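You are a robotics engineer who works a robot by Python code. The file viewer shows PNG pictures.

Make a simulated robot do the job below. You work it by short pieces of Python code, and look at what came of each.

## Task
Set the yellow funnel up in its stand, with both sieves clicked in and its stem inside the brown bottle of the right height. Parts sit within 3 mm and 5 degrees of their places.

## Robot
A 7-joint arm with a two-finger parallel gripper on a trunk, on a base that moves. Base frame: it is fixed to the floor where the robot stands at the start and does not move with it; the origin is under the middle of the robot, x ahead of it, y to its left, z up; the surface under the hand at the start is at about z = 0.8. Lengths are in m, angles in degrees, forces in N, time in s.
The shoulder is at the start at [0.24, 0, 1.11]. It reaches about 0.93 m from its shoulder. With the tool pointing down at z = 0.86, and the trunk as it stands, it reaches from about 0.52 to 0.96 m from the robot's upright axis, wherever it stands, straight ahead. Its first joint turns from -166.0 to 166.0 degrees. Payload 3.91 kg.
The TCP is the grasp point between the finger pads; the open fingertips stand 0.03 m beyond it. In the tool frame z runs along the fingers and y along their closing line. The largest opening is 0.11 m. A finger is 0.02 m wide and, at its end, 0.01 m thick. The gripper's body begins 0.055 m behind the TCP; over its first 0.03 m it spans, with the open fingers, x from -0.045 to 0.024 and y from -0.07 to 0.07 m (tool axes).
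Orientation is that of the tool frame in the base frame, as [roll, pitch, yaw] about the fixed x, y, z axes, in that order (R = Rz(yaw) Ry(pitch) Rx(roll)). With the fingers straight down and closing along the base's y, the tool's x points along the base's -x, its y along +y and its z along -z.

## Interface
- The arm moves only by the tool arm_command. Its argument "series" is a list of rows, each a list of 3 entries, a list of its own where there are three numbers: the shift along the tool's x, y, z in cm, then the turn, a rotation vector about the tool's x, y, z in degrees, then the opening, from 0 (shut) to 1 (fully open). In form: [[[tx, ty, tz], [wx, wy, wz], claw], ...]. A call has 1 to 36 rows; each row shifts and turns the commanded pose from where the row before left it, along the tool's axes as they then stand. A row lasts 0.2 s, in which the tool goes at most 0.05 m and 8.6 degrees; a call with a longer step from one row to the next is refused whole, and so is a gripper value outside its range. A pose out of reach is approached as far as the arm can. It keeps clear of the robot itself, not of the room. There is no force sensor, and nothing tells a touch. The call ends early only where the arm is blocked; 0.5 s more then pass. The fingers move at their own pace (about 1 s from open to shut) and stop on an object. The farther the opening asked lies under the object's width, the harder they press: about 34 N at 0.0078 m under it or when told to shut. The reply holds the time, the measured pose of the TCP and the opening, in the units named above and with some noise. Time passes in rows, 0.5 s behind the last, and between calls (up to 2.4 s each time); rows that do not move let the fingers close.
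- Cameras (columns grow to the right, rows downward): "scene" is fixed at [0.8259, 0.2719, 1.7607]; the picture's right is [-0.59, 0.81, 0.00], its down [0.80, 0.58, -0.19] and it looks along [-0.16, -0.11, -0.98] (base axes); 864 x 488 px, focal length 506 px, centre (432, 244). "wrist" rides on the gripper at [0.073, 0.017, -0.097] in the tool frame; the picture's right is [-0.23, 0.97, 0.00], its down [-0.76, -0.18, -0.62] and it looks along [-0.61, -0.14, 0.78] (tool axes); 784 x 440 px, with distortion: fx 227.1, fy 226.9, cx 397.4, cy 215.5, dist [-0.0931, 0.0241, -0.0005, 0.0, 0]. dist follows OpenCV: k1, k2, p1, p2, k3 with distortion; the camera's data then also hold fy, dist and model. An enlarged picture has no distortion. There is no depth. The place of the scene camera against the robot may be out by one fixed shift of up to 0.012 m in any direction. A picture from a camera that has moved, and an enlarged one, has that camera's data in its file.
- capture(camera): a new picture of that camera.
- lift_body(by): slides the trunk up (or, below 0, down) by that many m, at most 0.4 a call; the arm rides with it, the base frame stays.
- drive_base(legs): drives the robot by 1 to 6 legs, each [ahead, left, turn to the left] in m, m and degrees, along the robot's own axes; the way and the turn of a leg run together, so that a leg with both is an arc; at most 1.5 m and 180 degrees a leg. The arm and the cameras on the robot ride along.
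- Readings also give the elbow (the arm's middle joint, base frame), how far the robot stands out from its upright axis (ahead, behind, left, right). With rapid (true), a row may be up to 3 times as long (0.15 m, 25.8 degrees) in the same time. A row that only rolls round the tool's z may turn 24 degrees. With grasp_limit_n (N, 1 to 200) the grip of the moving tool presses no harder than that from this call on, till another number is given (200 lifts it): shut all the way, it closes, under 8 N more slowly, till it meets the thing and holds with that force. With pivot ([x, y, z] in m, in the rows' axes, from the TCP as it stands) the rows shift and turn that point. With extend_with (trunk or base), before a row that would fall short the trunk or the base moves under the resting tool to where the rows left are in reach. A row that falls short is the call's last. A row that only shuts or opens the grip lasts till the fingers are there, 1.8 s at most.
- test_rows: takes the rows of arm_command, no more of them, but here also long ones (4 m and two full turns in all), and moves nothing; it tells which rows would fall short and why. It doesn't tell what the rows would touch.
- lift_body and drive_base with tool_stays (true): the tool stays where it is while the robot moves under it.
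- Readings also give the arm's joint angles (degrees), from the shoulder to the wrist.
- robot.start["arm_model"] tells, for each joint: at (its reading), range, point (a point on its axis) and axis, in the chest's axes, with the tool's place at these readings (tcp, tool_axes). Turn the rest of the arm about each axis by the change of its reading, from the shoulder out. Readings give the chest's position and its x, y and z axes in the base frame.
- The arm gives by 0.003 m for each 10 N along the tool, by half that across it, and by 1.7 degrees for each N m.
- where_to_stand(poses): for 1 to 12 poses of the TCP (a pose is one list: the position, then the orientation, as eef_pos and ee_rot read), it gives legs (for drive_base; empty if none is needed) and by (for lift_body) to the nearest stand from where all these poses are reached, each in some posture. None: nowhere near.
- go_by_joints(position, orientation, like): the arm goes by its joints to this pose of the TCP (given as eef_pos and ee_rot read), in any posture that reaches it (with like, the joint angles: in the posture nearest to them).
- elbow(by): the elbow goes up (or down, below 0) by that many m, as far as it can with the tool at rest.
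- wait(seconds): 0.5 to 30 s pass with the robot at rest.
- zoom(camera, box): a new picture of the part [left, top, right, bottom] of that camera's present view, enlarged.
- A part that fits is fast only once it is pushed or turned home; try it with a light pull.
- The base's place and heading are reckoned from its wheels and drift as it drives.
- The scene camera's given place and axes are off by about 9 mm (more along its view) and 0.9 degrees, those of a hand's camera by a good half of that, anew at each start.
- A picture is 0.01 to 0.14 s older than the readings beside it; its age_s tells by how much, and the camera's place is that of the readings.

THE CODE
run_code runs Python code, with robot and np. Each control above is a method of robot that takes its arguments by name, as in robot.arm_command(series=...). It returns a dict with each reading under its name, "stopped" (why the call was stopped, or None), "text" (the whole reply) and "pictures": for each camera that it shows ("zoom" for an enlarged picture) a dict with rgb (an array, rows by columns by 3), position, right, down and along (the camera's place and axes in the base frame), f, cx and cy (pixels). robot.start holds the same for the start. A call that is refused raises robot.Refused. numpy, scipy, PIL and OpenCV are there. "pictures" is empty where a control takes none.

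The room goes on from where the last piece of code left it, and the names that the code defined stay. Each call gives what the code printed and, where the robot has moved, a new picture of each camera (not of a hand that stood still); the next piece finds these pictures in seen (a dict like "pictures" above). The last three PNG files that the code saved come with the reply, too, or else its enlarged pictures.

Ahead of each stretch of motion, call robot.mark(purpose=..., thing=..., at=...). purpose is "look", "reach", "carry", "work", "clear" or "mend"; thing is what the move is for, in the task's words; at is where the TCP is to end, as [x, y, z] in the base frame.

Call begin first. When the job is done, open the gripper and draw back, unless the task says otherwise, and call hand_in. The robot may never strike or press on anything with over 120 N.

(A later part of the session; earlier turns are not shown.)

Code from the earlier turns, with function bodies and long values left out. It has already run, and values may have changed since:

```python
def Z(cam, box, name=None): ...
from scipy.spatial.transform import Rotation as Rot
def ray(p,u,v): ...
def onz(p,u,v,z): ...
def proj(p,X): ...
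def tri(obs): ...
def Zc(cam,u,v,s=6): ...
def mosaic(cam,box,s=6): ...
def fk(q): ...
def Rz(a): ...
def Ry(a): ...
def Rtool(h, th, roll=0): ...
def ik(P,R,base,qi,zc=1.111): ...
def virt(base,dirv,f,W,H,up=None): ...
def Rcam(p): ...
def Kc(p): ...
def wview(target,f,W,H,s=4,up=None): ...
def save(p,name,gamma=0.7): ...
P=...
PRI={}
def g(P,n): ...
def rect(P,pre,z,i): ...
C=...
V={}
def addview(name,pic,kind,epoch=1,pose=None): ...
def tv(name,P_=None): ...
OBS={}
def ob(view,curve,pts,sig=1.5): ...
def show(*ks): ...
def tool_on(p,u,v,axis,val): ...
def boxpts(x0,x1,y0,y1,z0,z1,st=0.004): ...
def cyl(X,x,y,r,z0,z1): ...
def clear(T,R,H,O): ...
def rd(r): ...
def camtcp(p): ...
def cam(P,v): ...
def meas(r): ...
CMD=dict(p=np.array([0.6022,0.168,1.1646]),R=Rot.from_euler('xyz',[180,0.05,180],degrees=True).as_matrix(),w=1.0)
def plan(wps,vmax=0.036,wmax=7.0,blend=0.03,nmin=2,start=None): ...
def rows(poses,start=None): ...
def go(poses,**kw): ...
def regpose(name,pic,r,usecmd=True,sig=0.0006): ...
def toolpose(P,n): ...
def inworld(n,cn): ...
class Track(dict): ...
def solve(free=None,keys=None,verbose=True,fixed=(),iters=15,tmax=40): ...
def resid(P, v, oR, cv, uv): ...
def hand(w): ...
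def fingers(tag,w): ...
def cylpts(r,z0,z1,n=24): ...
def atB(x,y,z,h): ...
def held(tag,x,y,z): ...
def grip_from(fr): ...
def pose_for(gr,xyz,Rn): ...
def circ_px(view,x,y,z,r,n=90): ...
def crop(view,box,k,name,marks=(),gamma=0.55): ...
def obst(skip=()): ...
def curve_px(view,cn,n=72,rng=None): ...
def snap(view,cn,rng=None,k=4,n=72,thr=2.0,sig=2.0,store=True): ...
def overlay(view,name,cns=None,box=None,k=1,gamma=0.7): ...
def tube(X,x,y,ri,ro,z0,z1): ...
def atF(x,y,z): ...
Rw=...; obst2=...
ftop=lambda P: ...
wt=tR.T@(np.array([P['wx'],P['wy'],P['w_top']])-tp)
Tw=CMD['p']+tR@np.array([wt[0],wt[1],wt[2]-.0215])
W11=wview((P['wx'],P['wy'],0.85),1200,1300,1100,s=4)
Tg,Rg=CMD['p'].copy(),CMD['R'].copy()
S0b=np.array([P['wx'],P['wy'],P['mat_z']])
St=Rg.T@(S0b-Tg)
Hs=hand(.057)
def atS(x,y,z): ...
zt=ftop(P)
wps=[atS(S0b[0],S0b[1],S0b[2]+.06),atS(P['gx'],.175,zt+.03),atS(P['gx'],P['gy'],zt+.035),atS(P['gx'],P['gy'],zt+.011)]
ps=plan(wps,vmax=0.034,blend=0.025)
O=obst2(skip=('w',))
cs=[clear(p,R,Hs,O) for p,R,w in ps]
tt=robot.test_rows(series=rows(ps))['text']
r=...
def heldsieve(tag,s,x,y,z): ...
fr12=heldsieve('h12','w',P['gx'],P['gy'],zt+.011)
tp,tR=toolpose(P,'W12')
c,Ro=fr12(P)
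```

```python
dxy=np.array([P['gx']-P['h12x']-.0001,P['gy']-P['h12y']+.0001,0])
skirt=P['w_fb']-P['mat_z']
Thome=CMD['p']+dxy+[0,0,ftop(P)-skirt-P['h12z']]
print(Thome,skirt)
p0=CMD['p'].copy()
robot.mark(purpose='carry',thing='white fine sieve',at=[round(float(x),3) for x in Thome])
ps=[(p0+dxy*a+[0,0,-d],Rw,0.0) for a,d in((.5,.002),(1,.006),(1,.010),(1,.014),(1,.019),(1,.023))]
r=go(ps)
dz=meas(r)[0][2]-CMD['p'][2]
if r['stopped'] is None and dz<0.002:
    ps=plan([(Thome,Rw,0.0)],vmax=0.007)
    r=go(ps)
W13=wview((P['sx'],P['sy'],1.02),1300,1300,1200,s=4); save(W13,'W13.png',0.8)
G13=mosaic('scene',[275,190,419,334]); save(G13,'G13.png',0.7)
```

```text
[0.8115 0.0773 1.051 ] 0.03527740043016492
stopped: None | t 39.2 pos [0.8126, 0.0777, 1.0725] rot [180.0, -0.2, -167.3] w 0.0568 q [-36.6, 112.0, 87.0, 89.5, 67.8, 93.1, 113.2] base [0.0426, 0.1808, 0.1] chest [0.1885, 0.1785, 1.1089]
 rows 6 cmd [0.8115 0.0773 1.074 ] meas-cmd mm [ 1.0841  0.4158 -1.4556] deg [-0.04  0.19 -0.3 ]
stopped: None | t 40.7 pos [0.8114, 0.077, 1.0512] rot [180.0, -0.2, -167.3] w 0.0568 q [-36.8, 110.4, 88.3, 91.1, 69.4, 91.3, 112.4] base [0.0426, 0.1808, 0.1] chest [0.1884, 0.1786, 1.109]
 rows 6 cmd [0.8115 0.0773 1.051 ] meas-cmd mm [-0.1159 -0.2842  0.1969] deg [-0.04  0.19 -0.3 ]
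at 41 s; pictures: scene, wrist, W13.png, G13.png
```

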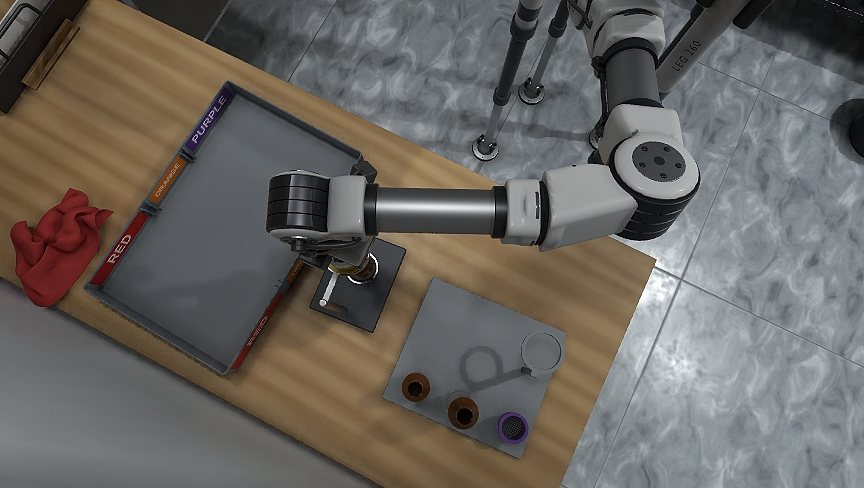

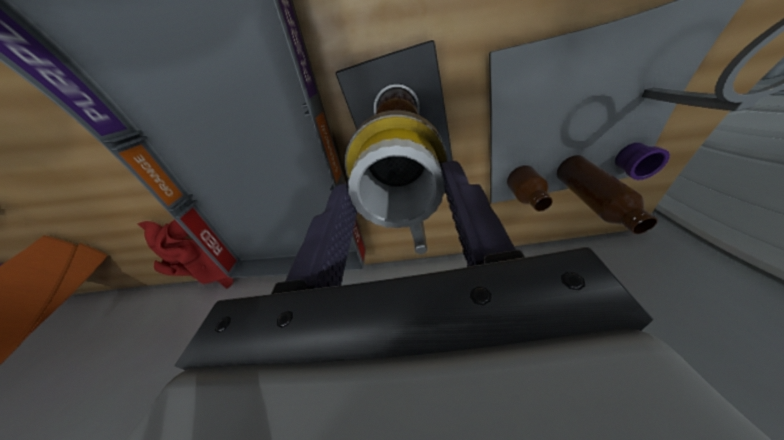

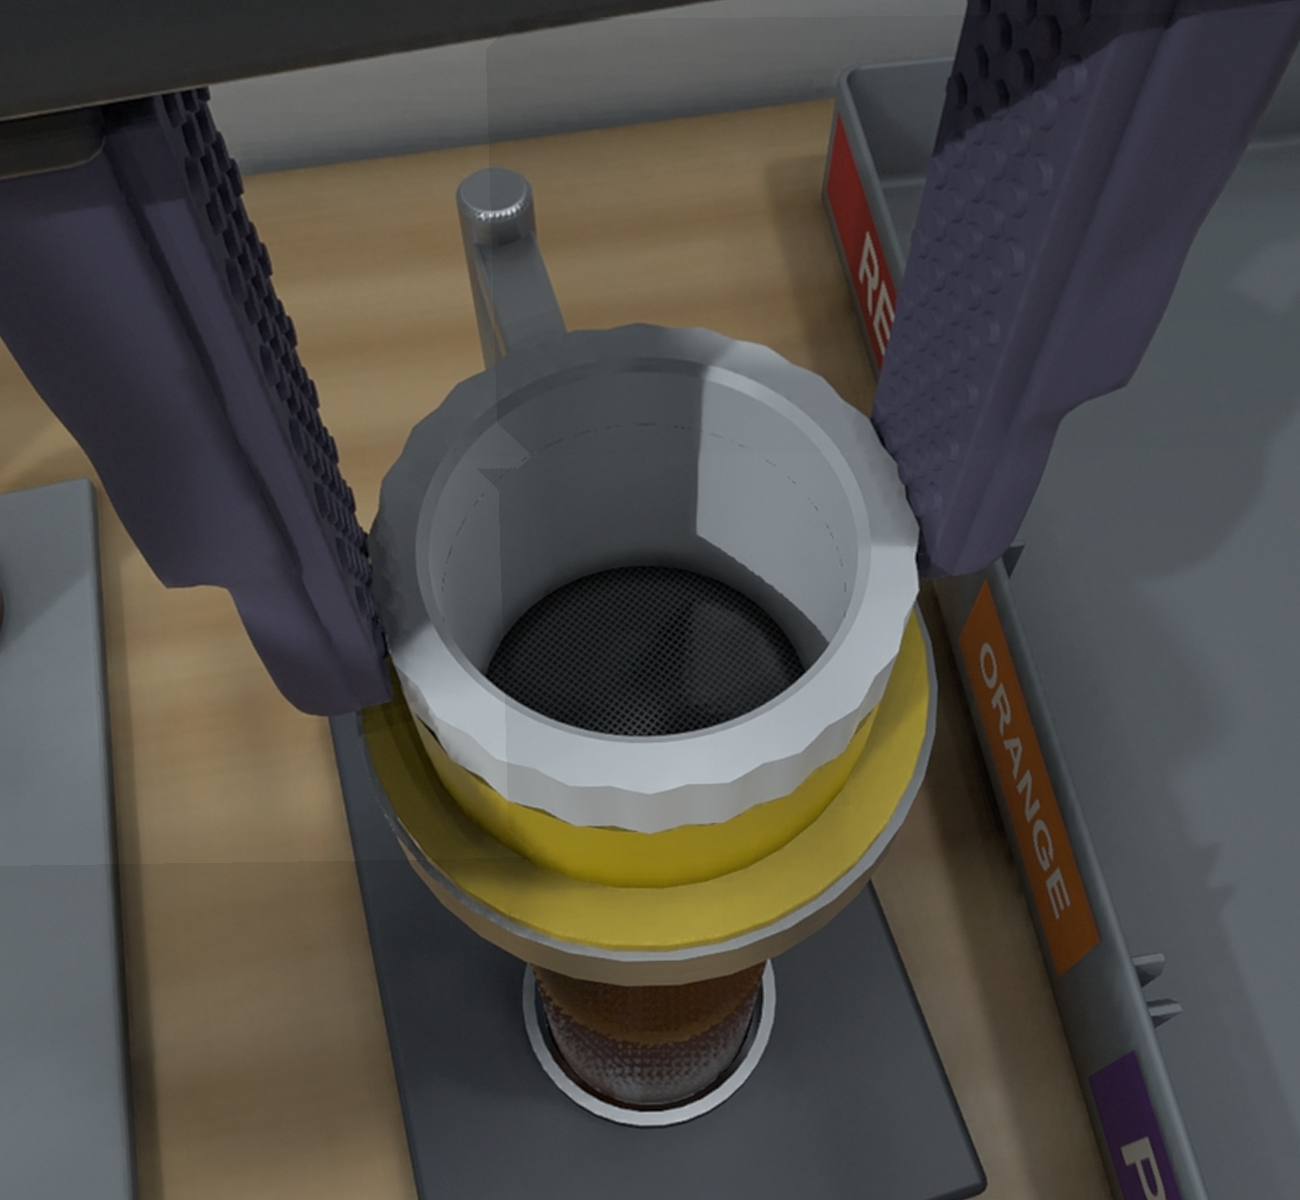

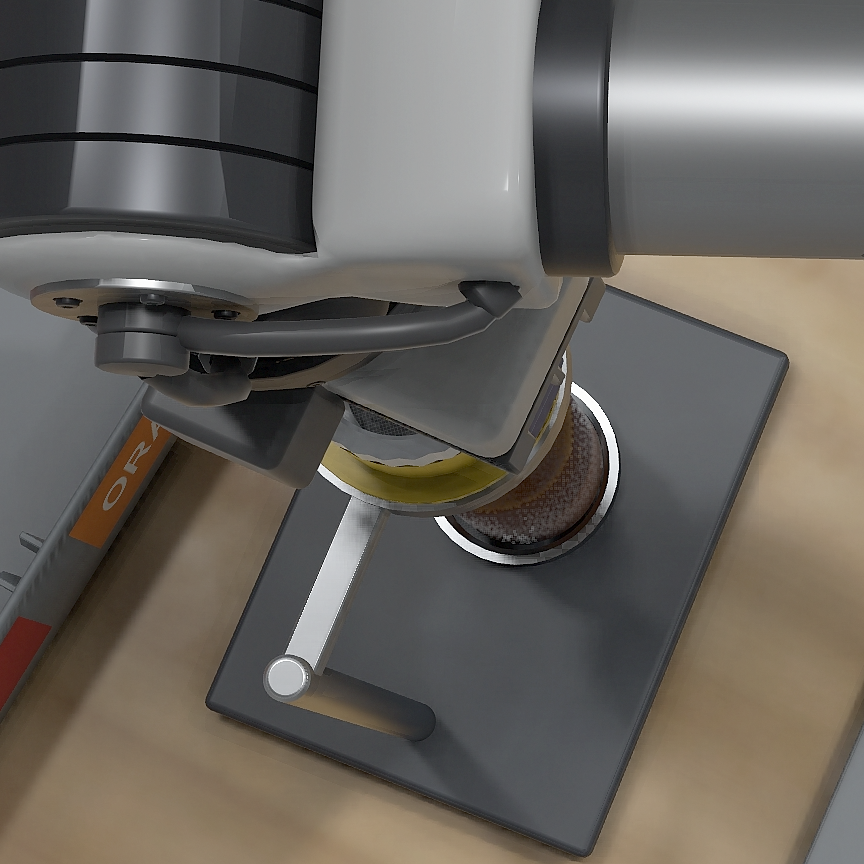

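```python
def quick(view,tag,s,sz,fz=None,fxy=None):
    """fit held sieve and funnel in one wrist view, camera pinned by the stand"""
    fr=heldsieve(tag,s,P['gx'],P['gy'],sz)
    ff,circ,sil=held(tag+'F',P['gx'],P['gy'],fz or P['ring_z'])
    circ('fl',lambda P:P['f_flz']-P['f_flzb'],'f_flr'); circ('colb',lambda P:P['f_flz']-P['f_flzb'],'f_ro'); PRI[tag+'Fa']=(0,.002); PRI[tag+'Fb']=(0,.002)
    PRI[tag+'a']=(0,.004); PRI[tag+'b']=(0,.004)
    free=[tag+a for a in 'xyzab']+[tag+'F'+a for a in 'xyzab']+[V[view]['pose']+'_'+a for a in('tx','ty','tz','wx','wy','wz')]
    for k in (10,5,3):
        snap(view,tag+'_i',k=min(k,6)); snap(view,tag+'_o',[(-60,60),(120,240)],k=max(k,5),n=120,sig=3)
        snap(view,tag+'F_colb',[(-55,55)],k=k); snap(view,'seat_o',[(-80,80)],k=min(k,5)); snap(view,'ring_ob',[(-30,30)],k=min(k,6)); snap(view,tag+'F_fl',[(-50,50)],k=min(k,4),sig=4)
        solve(free=free,keys=[q for q in OBS if q[0]==view],verbose=False)
    show(*free[:3],*free[5:8]); 
    tp,tR=toolpose(P,V[view]['pose']); c,Ro=fr(P)
    print('tool-cmd',tp-CMD['p'],'sieve top in tool',tR.T@(c+Ro[:,2]*(P[s+'_top']-P['mat_z'])-tp),'sieve bottom over funnel flange',P[tag+'z']-P[tag+'Fz'],'funnel lift',P[tag+'Fz']-P['ring_z'])
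regpose('W13',W13,r,usecmd=False,sig=.001); addview('W13a',W13,'wrist',1,'W13')
quick('W13a','h13','w',ftop(P)-skirt); print('home would be',P['f_top']-P['f_flzb']-skirt)
robot.mark(purpose='work',thing='white fine sieve',at=[round(float(x),3) for x in Thome])
r=go([(Thome-[0,0,d],Rw,0.0) for d in(.002,.0045,.007,.007)])
W14=wview((P['sx'],P['sy'],1.02),1300,1300,1200,s=4); save(W14,'W14.png',0.8)
regpose('W14',W14,r,usecmd=False,sig=.001); addview('W14a',W14,'wrist',1,'W14')
quick('W14a','h14','w',ftop(P)-skirt)
overlay('W14a','o1.png',gamma=.8)
```

```text
h13x=0.8114(0.4), h13y=0.0777(0.3), h13z=0.9829(1.0), h13Fx=0.8111(0.6), h13Fy=0.0776(0.3), h13Fz=0.9959(2.2)
tool-cmd [0.0001 0.0006 0.0004] sieve top in tool [ 0.0002 -0.0002  0.0227] sieve bottom over funnel flange -0.012945483089161547 funnel lift -9.247882584140221e-05
home would be -0.013515886625505291
stopped: None | t 41.6 pos [0.8113, 0.0769, 1.0512] rot [-180.0, -0.1, -167.2] w 0.0568 q [-36.8, 110.3, 88.4, 91.1, 69.6, 91.1, 112.4] base [0.0426, 0.1808, 0.1] chest [0.1868, 0.1791, 1.1087]
 rows 4 cmd [0.8115 0.0773 1.044 ] meas-cmd mm [-0.2159 -0.3842  7.1969] deg [-0.02  0.1  -0.2 ]
h14x=0.8114(0.4), h14y=0.0777(0.3), h14z=0.9830(1.0), h14Fx=0.8110(0.6), h14Fy=0.0776(0.3), h14Fz=0.9965(2.2)
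tool-cmd [0.     0.0004 0.0075] sieve top in tool [ 0.     -0.      0.0227] sieve bottom over funnel flange -0.013476329384873642 funnel lift 0.0004874484124135492
at 42 s; pictures: scene, wrist, W14.png, o1.png
```

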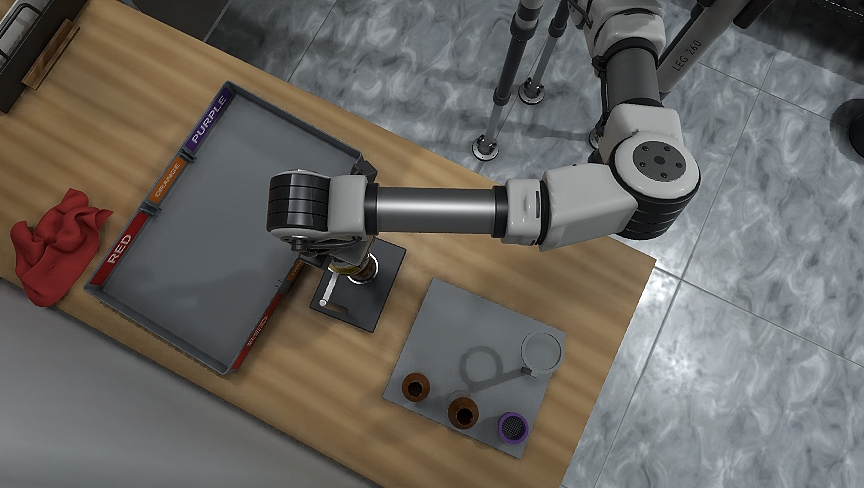

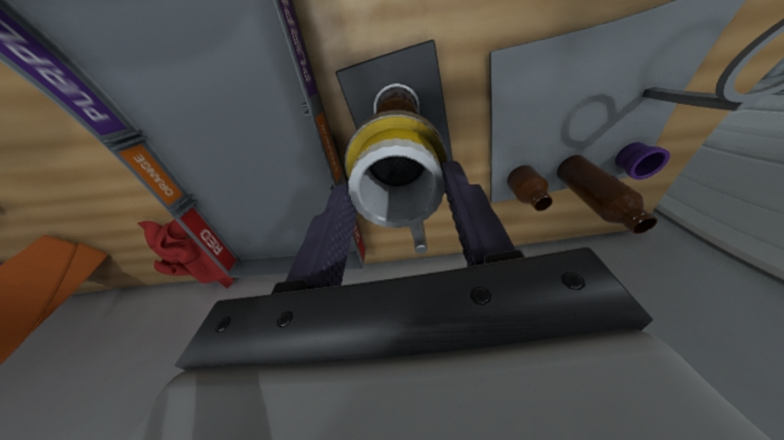

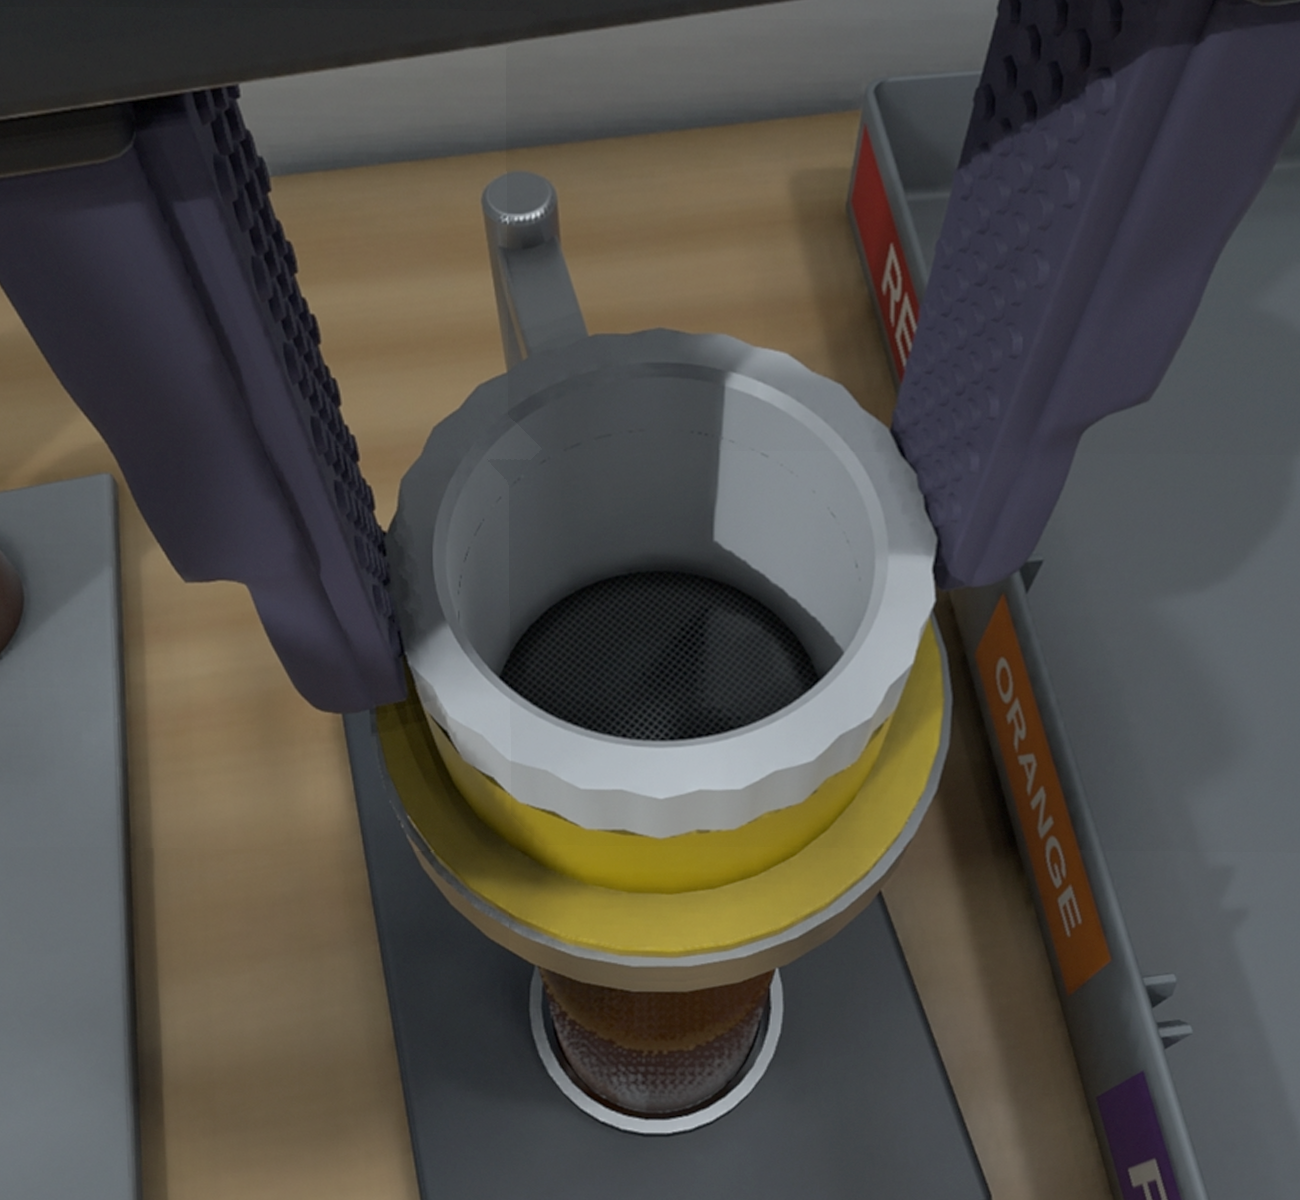

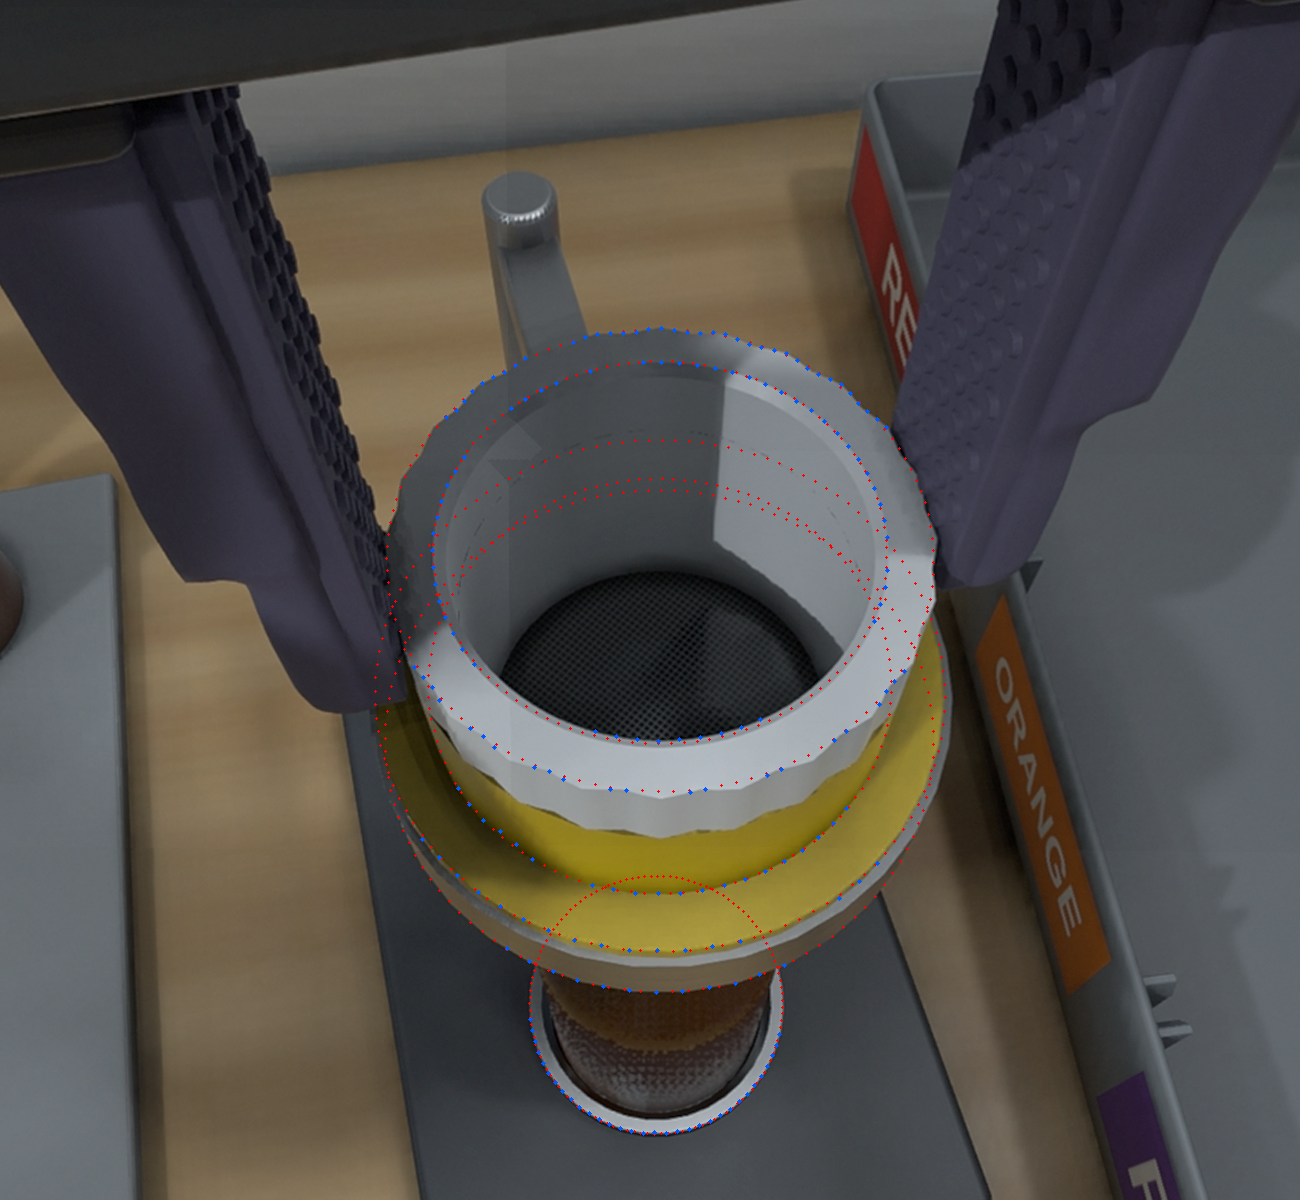

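```python
robot.mark(purpose='work',thing='white fine sieve',at=[round(float(x),3) for x in Thome+[0,0,.006]])
r=go([(Thome+[0,0,d],Rw,0.0) for d in(-.003,.001,.004,.0065)])
W15=wview((P['sx'],P['sy'],1.02),1300,1300,1200,s=4); save(W15,'W15.png',0.8)
G15=mosaic('scene',[275,190,419,334]); save(G15,'G15.png',0.7)
regpose('W15',W15,r,usecmd=False,sig=.001); addview('W15a',W15,'wrist',1,'W15')
```

```text
stopped: None | t 42.7 pos [0.8123, 0.0776, 1.0573] rot [179.9, -0.2, -167.2] w 0.0568 q [-36.8, 110.7, 87.9, 90.7, 69.0, 91.9, 112.6] base [0.0426, 0.1808, 0.1] chest [0.1876, 0.1791, 1.1097]
 rows 4 cmd [0.8115 0.0773 1.0575] meas-cmd mm [ 0.7841  0.3158 -0.2031] deg [ 0.05  0.22 -0.2 ]
at 43 s; pictures: scene, wrist, W15.png, G15.png
```

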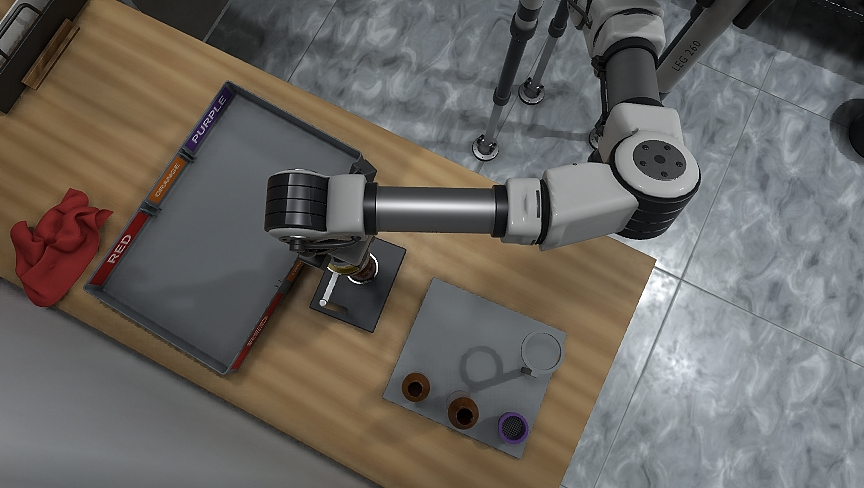

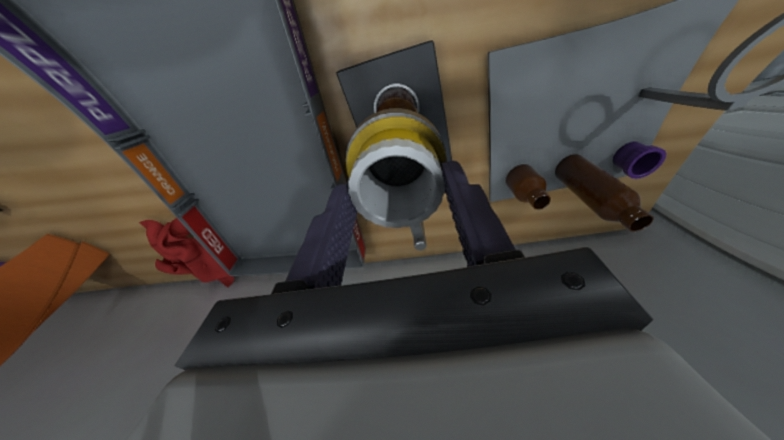

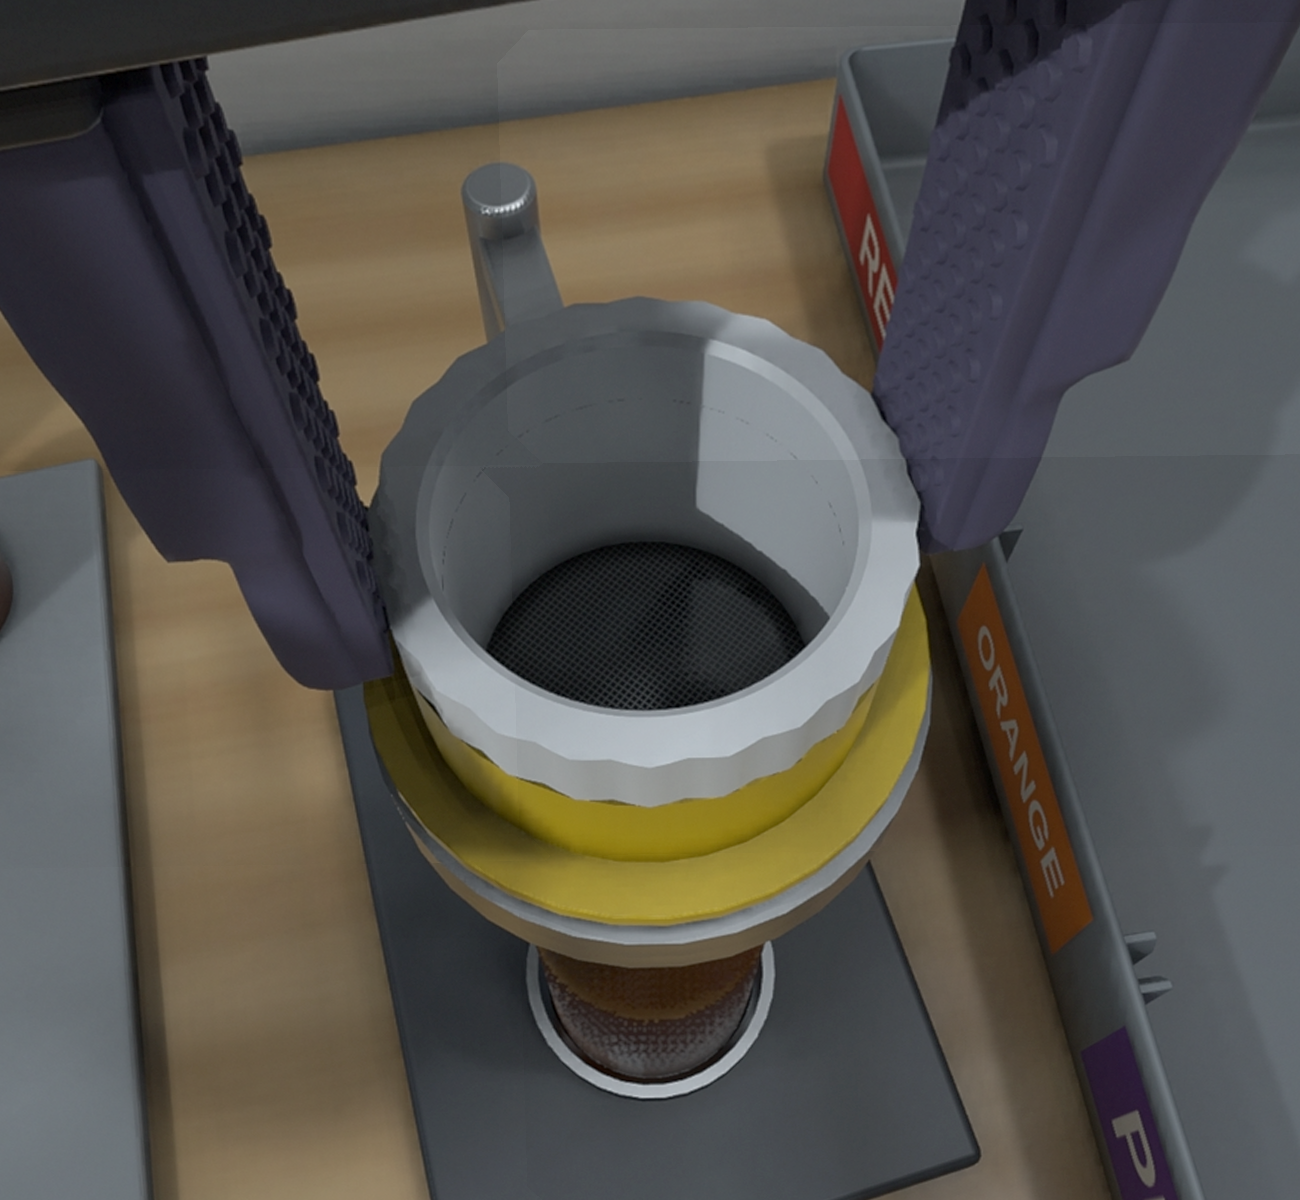

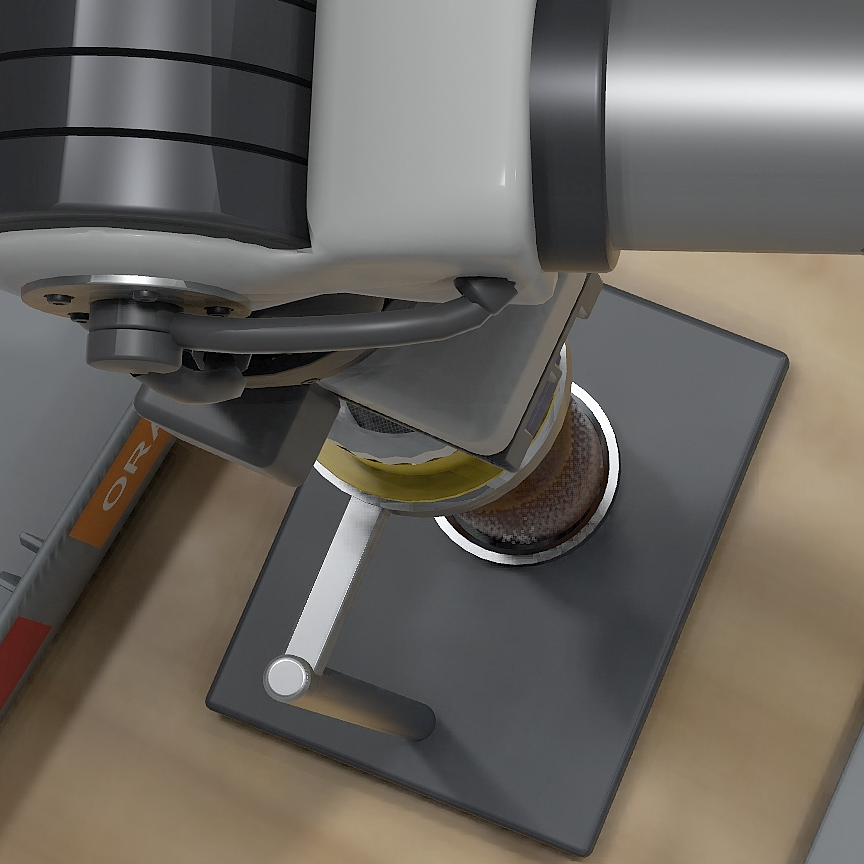

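```python
robot.mark(purpose='work',thing='white fine sieve',at=[round(float(x),3) for x in Thome])
r=go([(Thome+[0,0,d],Rw,0.0) for d in(.004,.0015,.0,.0)])
robot.mark(purpose='clear',thing='white fine sieve',at=[round(float(x),3) for x in Thome+[0,0,.035]])
r=go([(Thome,Rw,0.66)])
Rp=Rtool(13,0); Tp=np.array([P['px'],P['py'],P['p_top']+.022])
ps=plan([(Thome+[0,0,.04],Rw,0.66),(np.array([.83,.22,1.075]),Rp,0.64),(Tp+[-.006,-.012,.135],Rp,0.62),(Tp+[0,0,.035],Rp,0.62)],blend=0.025)
O=obst2(skip=('w',),top=1.029)
cs=[clear(p,R,hand(w*.11),O) for p,R,w in ps]; print([(round(float(c[0])*1000),c[1]) for c in cs]); print(clear(Tp,Rp,hand(.068),obst2(skip=('w','p'))))
tt=robot.test_rows(series=rows(ps))['text']; print(tt)
if r['width']>0.068 and 'every row' in tt and min(c[0] for c in cs)>0.005:
    robot.mark(purpose='reach',thing='purple coarse sieve',at=[round(float(x),3) for x in Tp])
    r=go(ps)
    W16=wview((P['px'],P['py'],0.84),1400,1300,1100,s=4); save(W16,'W16.png',0.6)
    G16=mosaic('scene',[275,190,419,334]); save(G16,'G16.png',0.8)
    regpose('W16',W16,r); addview('W16a',W16,'wrist',1,'W16'); addview('F16',W16,'tool'); addview('G16',G16,'scene')
```

```text
stopped: None | t 43.6 pos [0.8119, 0.0773, 1.051] rot [180.0, -0.1, -167.4] w 0.0568 q [-36.8, 110.3, 88.2, 91.1, 69.5, 91.3, 112.4] base [0.0426, 0.1808, 0.1] chest [0.1874, 0.1792, 1.1098]
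 rows 4 cmd [0.8115 0.0773 1.051 ] meas-cmd mm [ 0.3841  0.0158 -0.0031] deg [-0.02  0.1  -0.4 ]
stopped: None | t 44.4 pos [0.8116, 0.0777, 1.0497] rot [180.0, 0.0, -167.4] w 0.0727 q [-36.9, 110.3, 88.3, 91.3, 69.6, 91.2, 112.3] base [0.0426, 0.1808, 0.1] chest [0.1875, 0.1791, 1.1097]
 rows 1 cmd [0.8115 0.0773 1.051 ] meas-cmd mm [ 0.0841  0.4158 -1.3031] deg [ 0.   0.  -0.4]
[(7, ('fing', 'fun')), (21, ('fing', 'fun')), (27, ('fing', 'fun')), (23, ('fing', 'fun')), (31, ('fing', 'fun')), (61, ('fing', 'fun')), (94, ('fing', 'fun')), (92, ('fing', 'b3')), (72, ('fing', 'b3')), (59, ('fing', 'b3')), (42, ('fing', 'b3')), (27, ('fing', 'b3')), (23, ('fing', 'b3')), (25, ('fing', 'b3')), (19, ('fing', 'b3')), (20, ('fing', 'b3')), (21, ('fing', 'b3'))]
(np.float64(0.014726093116821985), ('body', 'b3'))
every row is in reach
stopped: None | t 48.2 pos [0.8796, 0.4646, 0.9029] rot [179.8, 0.0, -167.0] w 0.0686 q [-55.8, 93.6, 96.5, 60.6, 83.8, 86.3, 162.5] base [0.0426, 0.1808, 0.1] chest [0.188, 0.1789, 1.1097]
 rows 17 cmd [0.8793 0.4638 0.9046] meas-cmd mm [ 0.2665  0.847  -1.6569] deg [0.19 0.04 0.  ]
at 48 s; pictures: scene, wrist, W16.png, G16.png
```

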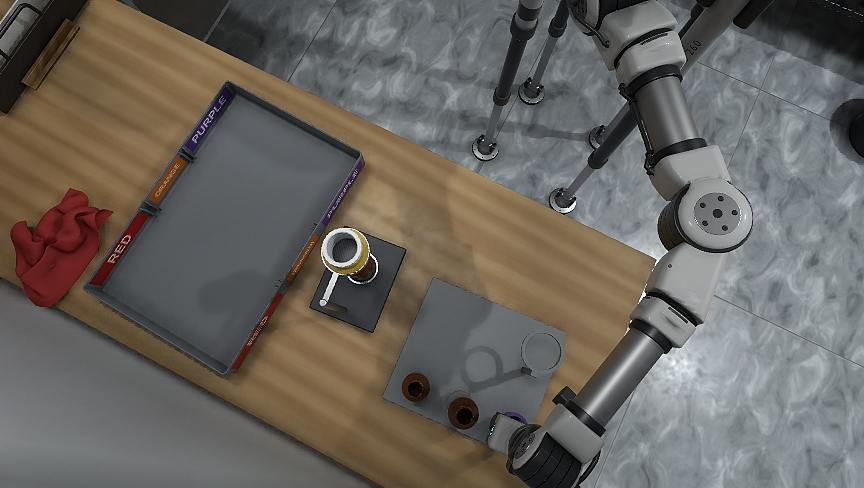

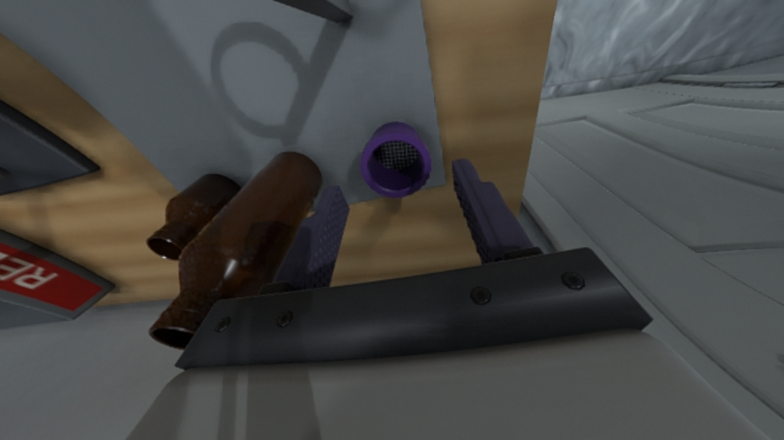

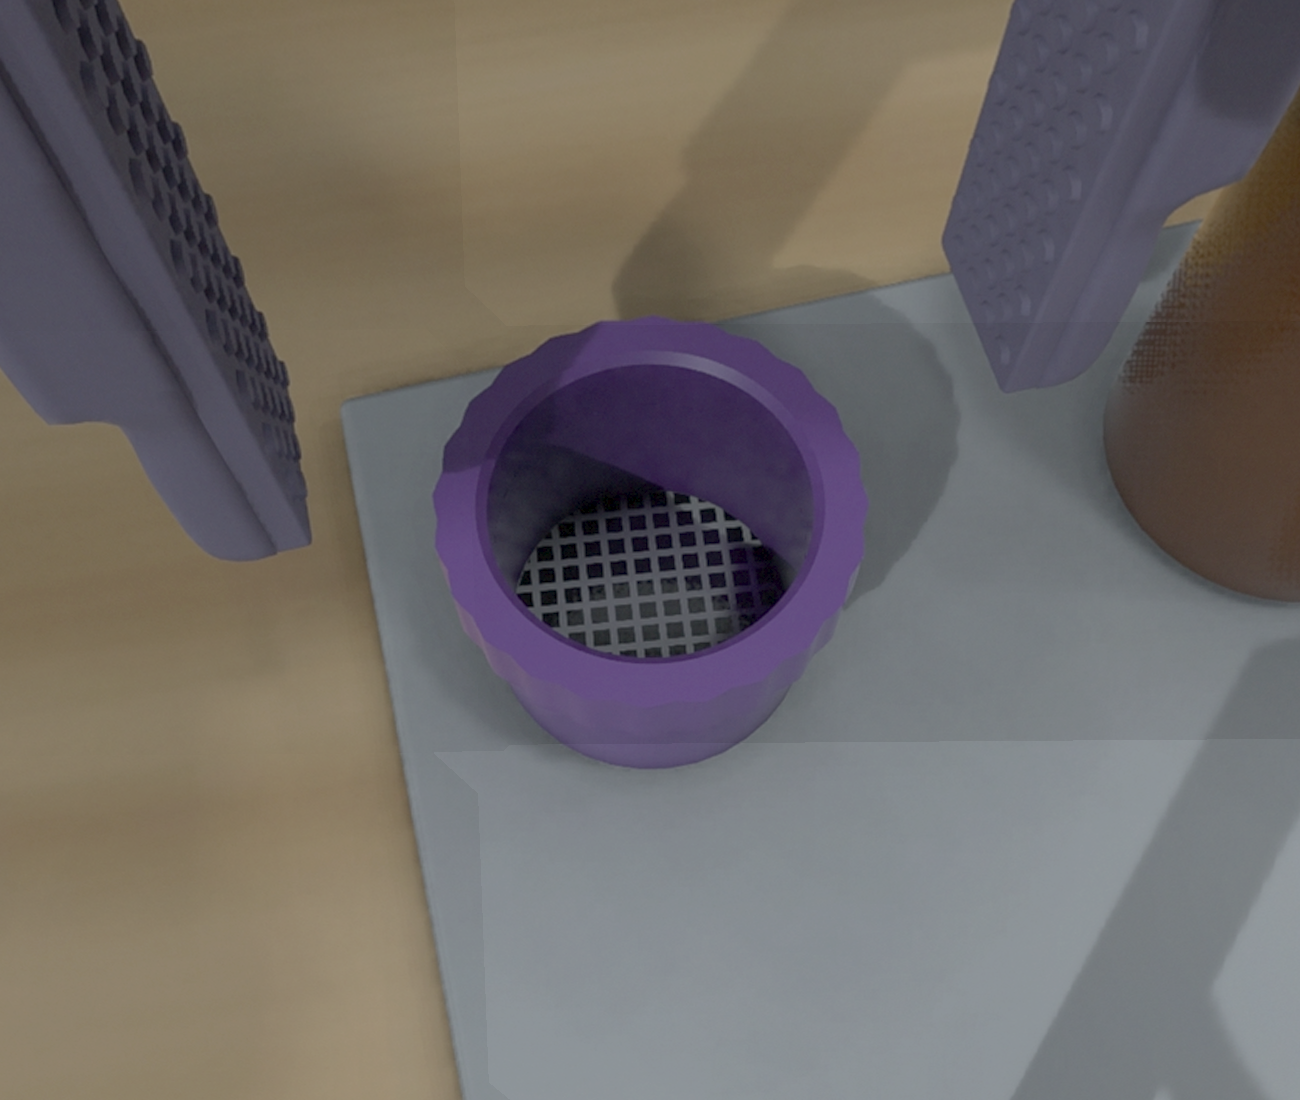

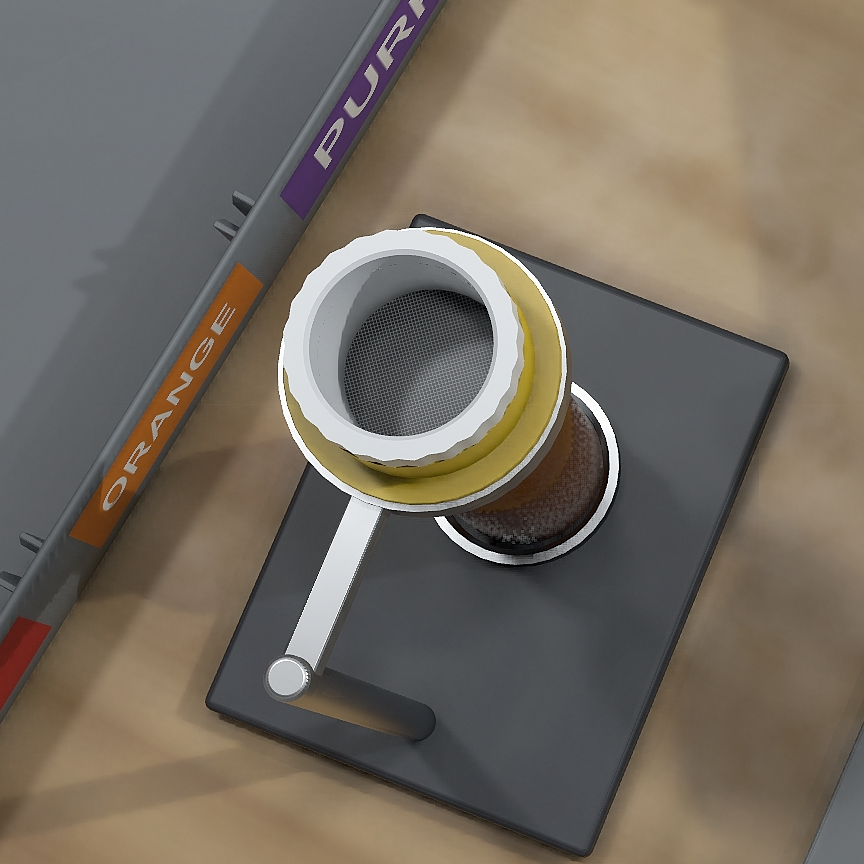

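```python
for k in [k for k in OBS if k[0] in('W13a','W14a','W15a')]: OBS.pop(k)
P.update(kx=.8114,ky=.0777)
wtop=lambda P:ftop(P)+P['w_top']-P['w_fb']+.0003
C['k_o']=('c','kx','ky',wtop,'w_ro'); C['k_i']=('c','kx','ky',wtop,'w_ri'); C['k_colb']=('c','kx','ky',lambda P:P['ring_z']+P['f_flz']-P['f_flzb'],'f_ro')
for c,pts in {'p_o':[(435,500),(867,500),(650,318),(650,701)],'p_i':[(476,505),(824,505),(650,350),(650,662)],'p_b':[(650,768),(550,735),(752,735)],'mat2':[(340,402)],'b3_body':[(1105,420),(1160,290)]}.items(): ob('W16a',c,pts,2.5)
OBS[('W16a','b3_body')]=(OBS[('W16a','b3_body')][0],8)
P['wd16']=.0686; PRI['wd16']=(.0686,.001); fingers('16','wd16')
for c,pts in {'tipLn16':[(311,544)],'tipRn16':[(1004,393)],'tipRf16':[(941,241)]}.items(): ob('F16',c,pts,2)
ob('G16','k_o',[(283,347),(400,229),(518,347),(400,461)],2)
solve(verbose=False)
snap('W16a','p_i',k=3,thr=1.5); snap('W16a','p_b',[(-50,50)],k=4); snap('W16a','p_o',[(70,290)],k=5,n=120,sig=3); snap('G16','k_o',[(40,320)],k=3,n=120); snap('G16','k_i',k=2)
solve(); show('kx','ky','sx','sy','px','py','p_top','p_fb','p_ro','p_ri','p_rs','mat_z','pad_z')
tp,tR=toolpose(P,'W16'); pt=tR.T@(np.array([P['px'],P['py'],P['p_top']])-tp); print('tool-cmd',tp-CMD['p'],Rot.from_matrix(tR@CMD['R'].T).as_rotvec(degrees=True),'purple top in tool',pt)
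if np.hypot(pt[0],pt[1])<.003 and abs(pt[2]-.056)<.004:
    Tp=CMD['p']+tR@np.array([pt[0],pt[1],pt[2]-.0215])
    ps=plan([(Tp,Rp,0.58)],vmax=0.016)
    robot.mark(purpose='reach',thing='purple coarse sieve',at=[round(float(x),3) for x in Tp])
    r=go(ps+[ps[-1],(Tp,Rp,0.0)])
    W17=wview((P['px'],P['py'],0.84),1200,1300,1100,s=4); save(W17,'W17.png',0.6)
```

```text
cost 116.1 n 1982 iters 2 time 2.6
worst(px): [(('W0a', 'mat1'), 5.3), (('W1a', 'b1_b'), 4.7), (('W0a', 'b2_b'), 4.2), (('W0a', 'b3_b'), 3.7), (('FL0', 'tipLf0'), 3.5), (('FR0', 'bdedge'), 3.4), (('W6a', 'b3_b'), 4.0), (('S0', 'base2'), 2.8), (('FR0', 'scrR2'), 2.6), (('S0', 'mat1'), 2.5)]
kx=0.8111(0.3), ky=0.0777(0.4), sx=0.8115(0.3), sy=0.0776(0.3), px=0.8794(0.4), py=0.4636(0.4), p_top=0.8477(0.5), p_fb=0.8369(0.7), p_ro=0.0256(0.1), p_ri=0.0207(0.1), p_rs=0.0223(0.2), mat_z=0.8101(0.5), pad_z=0.0293(0.4)
tool-cmd [ 0.0001  0.0005 -0.0014] [0.0986 0.2158 0.122 ] purple top in tool [-0.     -0.0007  0.0554]
stopped: None | t 50.6 pos [0.8795, 0.4624, 0.8698] rot [179.9, -0.1, -167.0] w 0.0503 q [-55.5, 91.1, 97.9, 60.5, 85.2, 83.9, 162.3] base [0.0426, 0.1808, 0.1] chest [0.188, 0.1789, 1.1097]
 rows 7 cmd [0.8794 0.4631 0.8706] meas-cmd mm [ 0.1194 -0.687  -0.8293] deg [ 0.07  0.12 -0.  ]
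at 51 s; pictures: scene, wrist, W17.png
```

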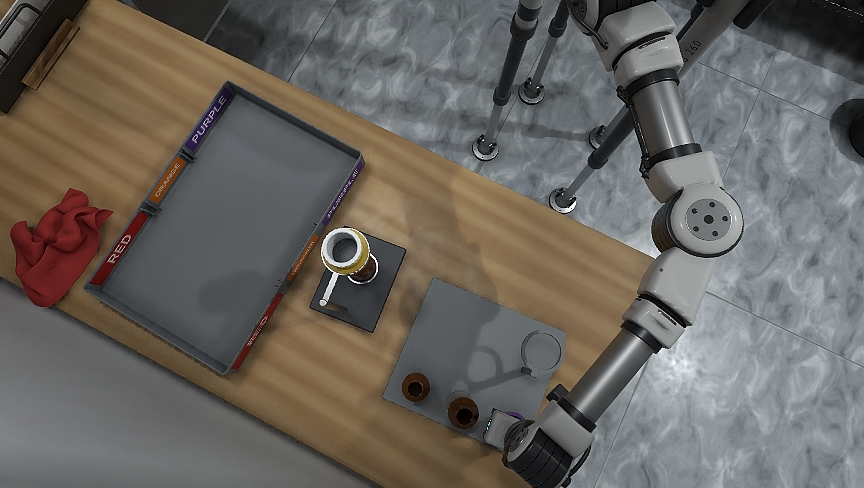

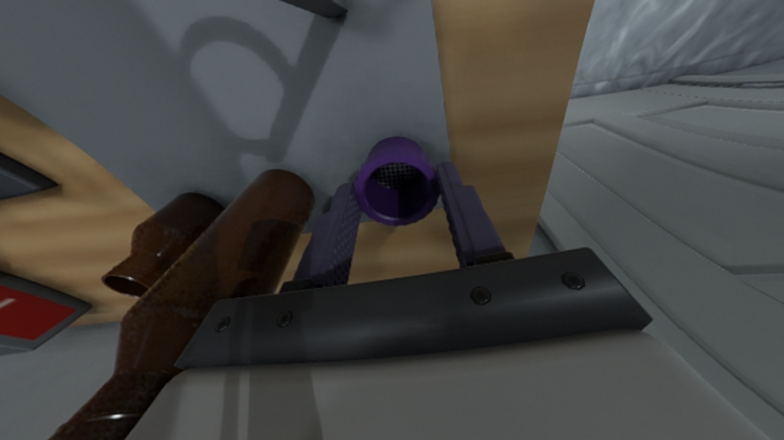

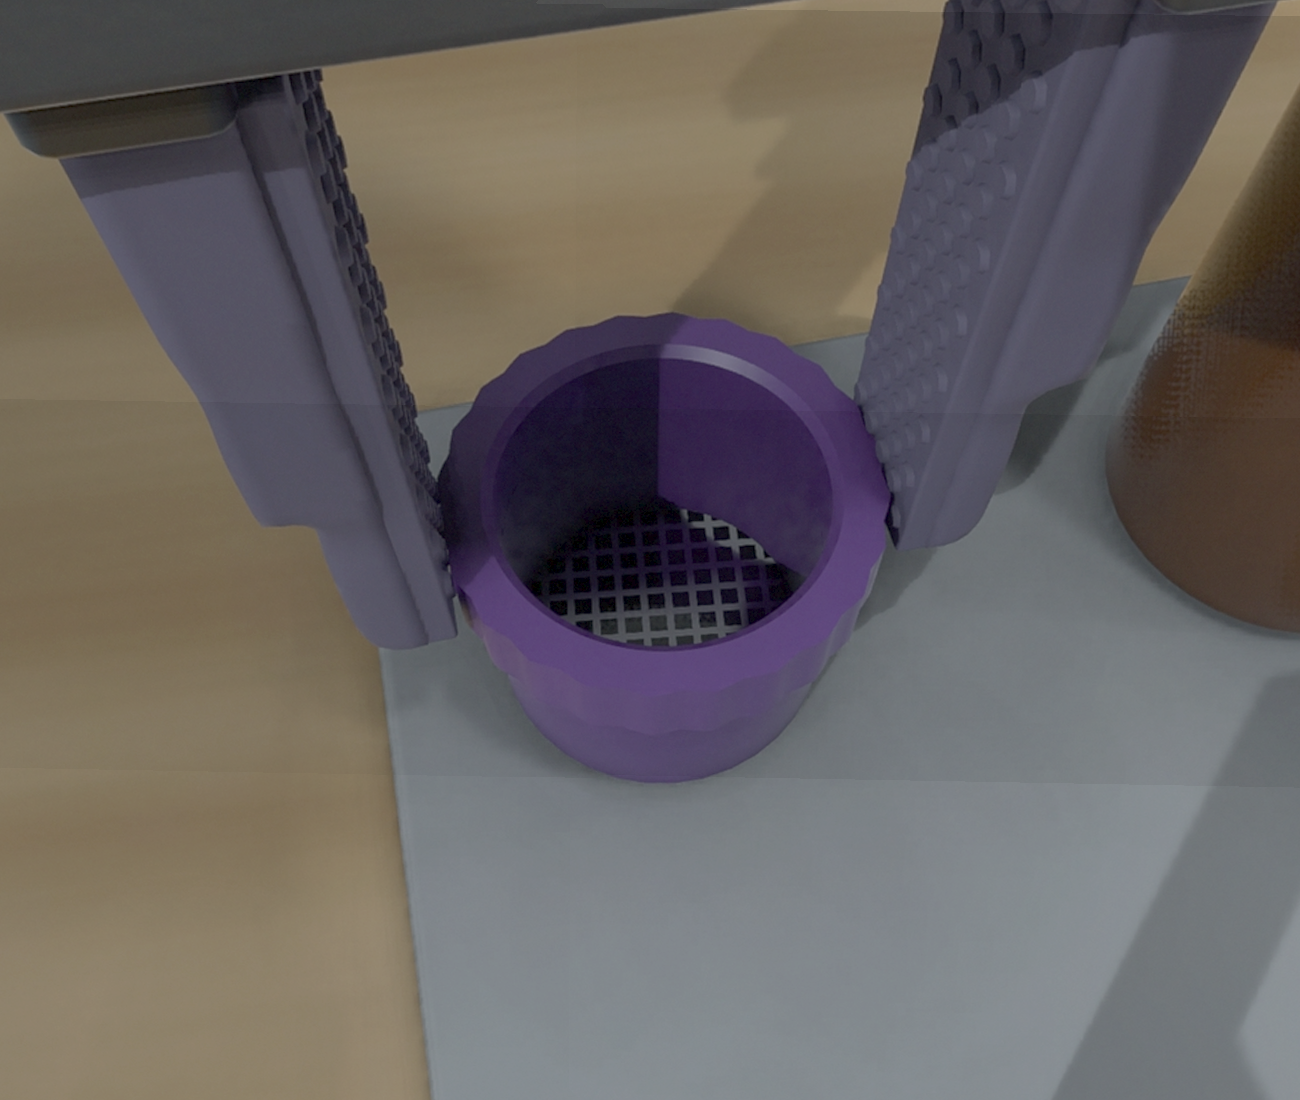

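```python
Tg,Rg=CMD['p'].copy(),CMD['R'].copy()
S0b=np.array([P['px'],P['py'],P['mat_z']]); St=Rg.T@(S0b-Tg)
Hs=hand(.0505); Hs['sieve']=(np.vstack([cylpts(.0223,0,.027),cylpts(.026,.027,.038)])+S0b-Tg)@Rg
zt=wtop(P)
wps=[atS(S0b[0]-.004,S0b[1],S0b[2]+.165),atS(.83,.22,zt+.025),atS(P['kx'],P['ky'],zt+.035),atS(P['kx'],P['ky'],zt+.011)]
ps=plan(wps,vmax=0.036,blend=0.025)
O=obst2(skip=('w','p'),top=zt)
cs=[clear(p,R,Hs,O) for p,R,w in ps]; print([(round(float(c[0])*1000),c[1][1]) for c in cs])
tt=robot.test_rows(series=rows(ps))['text']; print(tt)
if 'every row' in tt and min(c[0] for c in cs[1:])>0.008:
    robot.mark(purpose='carry',thing='purple coarse sieve',at=[round(float(x),3) for x in atS(P['kx'],P['ky'],zt-.027)[0]])
    r=go(ps)
    W18=wview((P['sx'],P['sy'],1.05),1300,1300,1200,s=4); save(W18,'W18.png',0.7)
    G18=mosaic('scene',[275,190,419,334]); save(G18,'G18.png',0.7)
    regpose('W18',W18,r); addview('W18a',W18,'wrist',1,'W18'); addview('G18',G18,'scene')
```

```text
[(4, 'mat'), (26, 'b3'), (31, 'b3'), (38, 'b3'), (50, 'b3'), (54, 'b3'), (41, 'b3'), (42, 'b3'), (53, 'b3'), (71, 'b3'), (97, 'b3'), (122, 'fun'), (96, 'fun'), (70, 'fun'), (42, 'fun'), (32, 'fun'), (31, 'fun'), (17, 'fun'), (11, 'fun')]
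every row is in reach
stopped: None | t 54.9 pos [0.8129, 0.0772, 1.0989] rot [179.8, -0.1, -167.0] w 0.0503 q [-35.9, 111.1, 82.9, 87.6, 68.9, 97.8, 112.6] base [0.0426, 0.1808, 0.1] chest [0.1878, 0.1802, 1.1111]
 rows 19 cmd [0.8111 0.0772 1.1001] meas-cmd mm [ 1.8168  0.0132 -1.1984] deg [ 0.17  0.14 -0.  ]
at 55 s; pictures: scene, wrist, W18.png, G18.png
```

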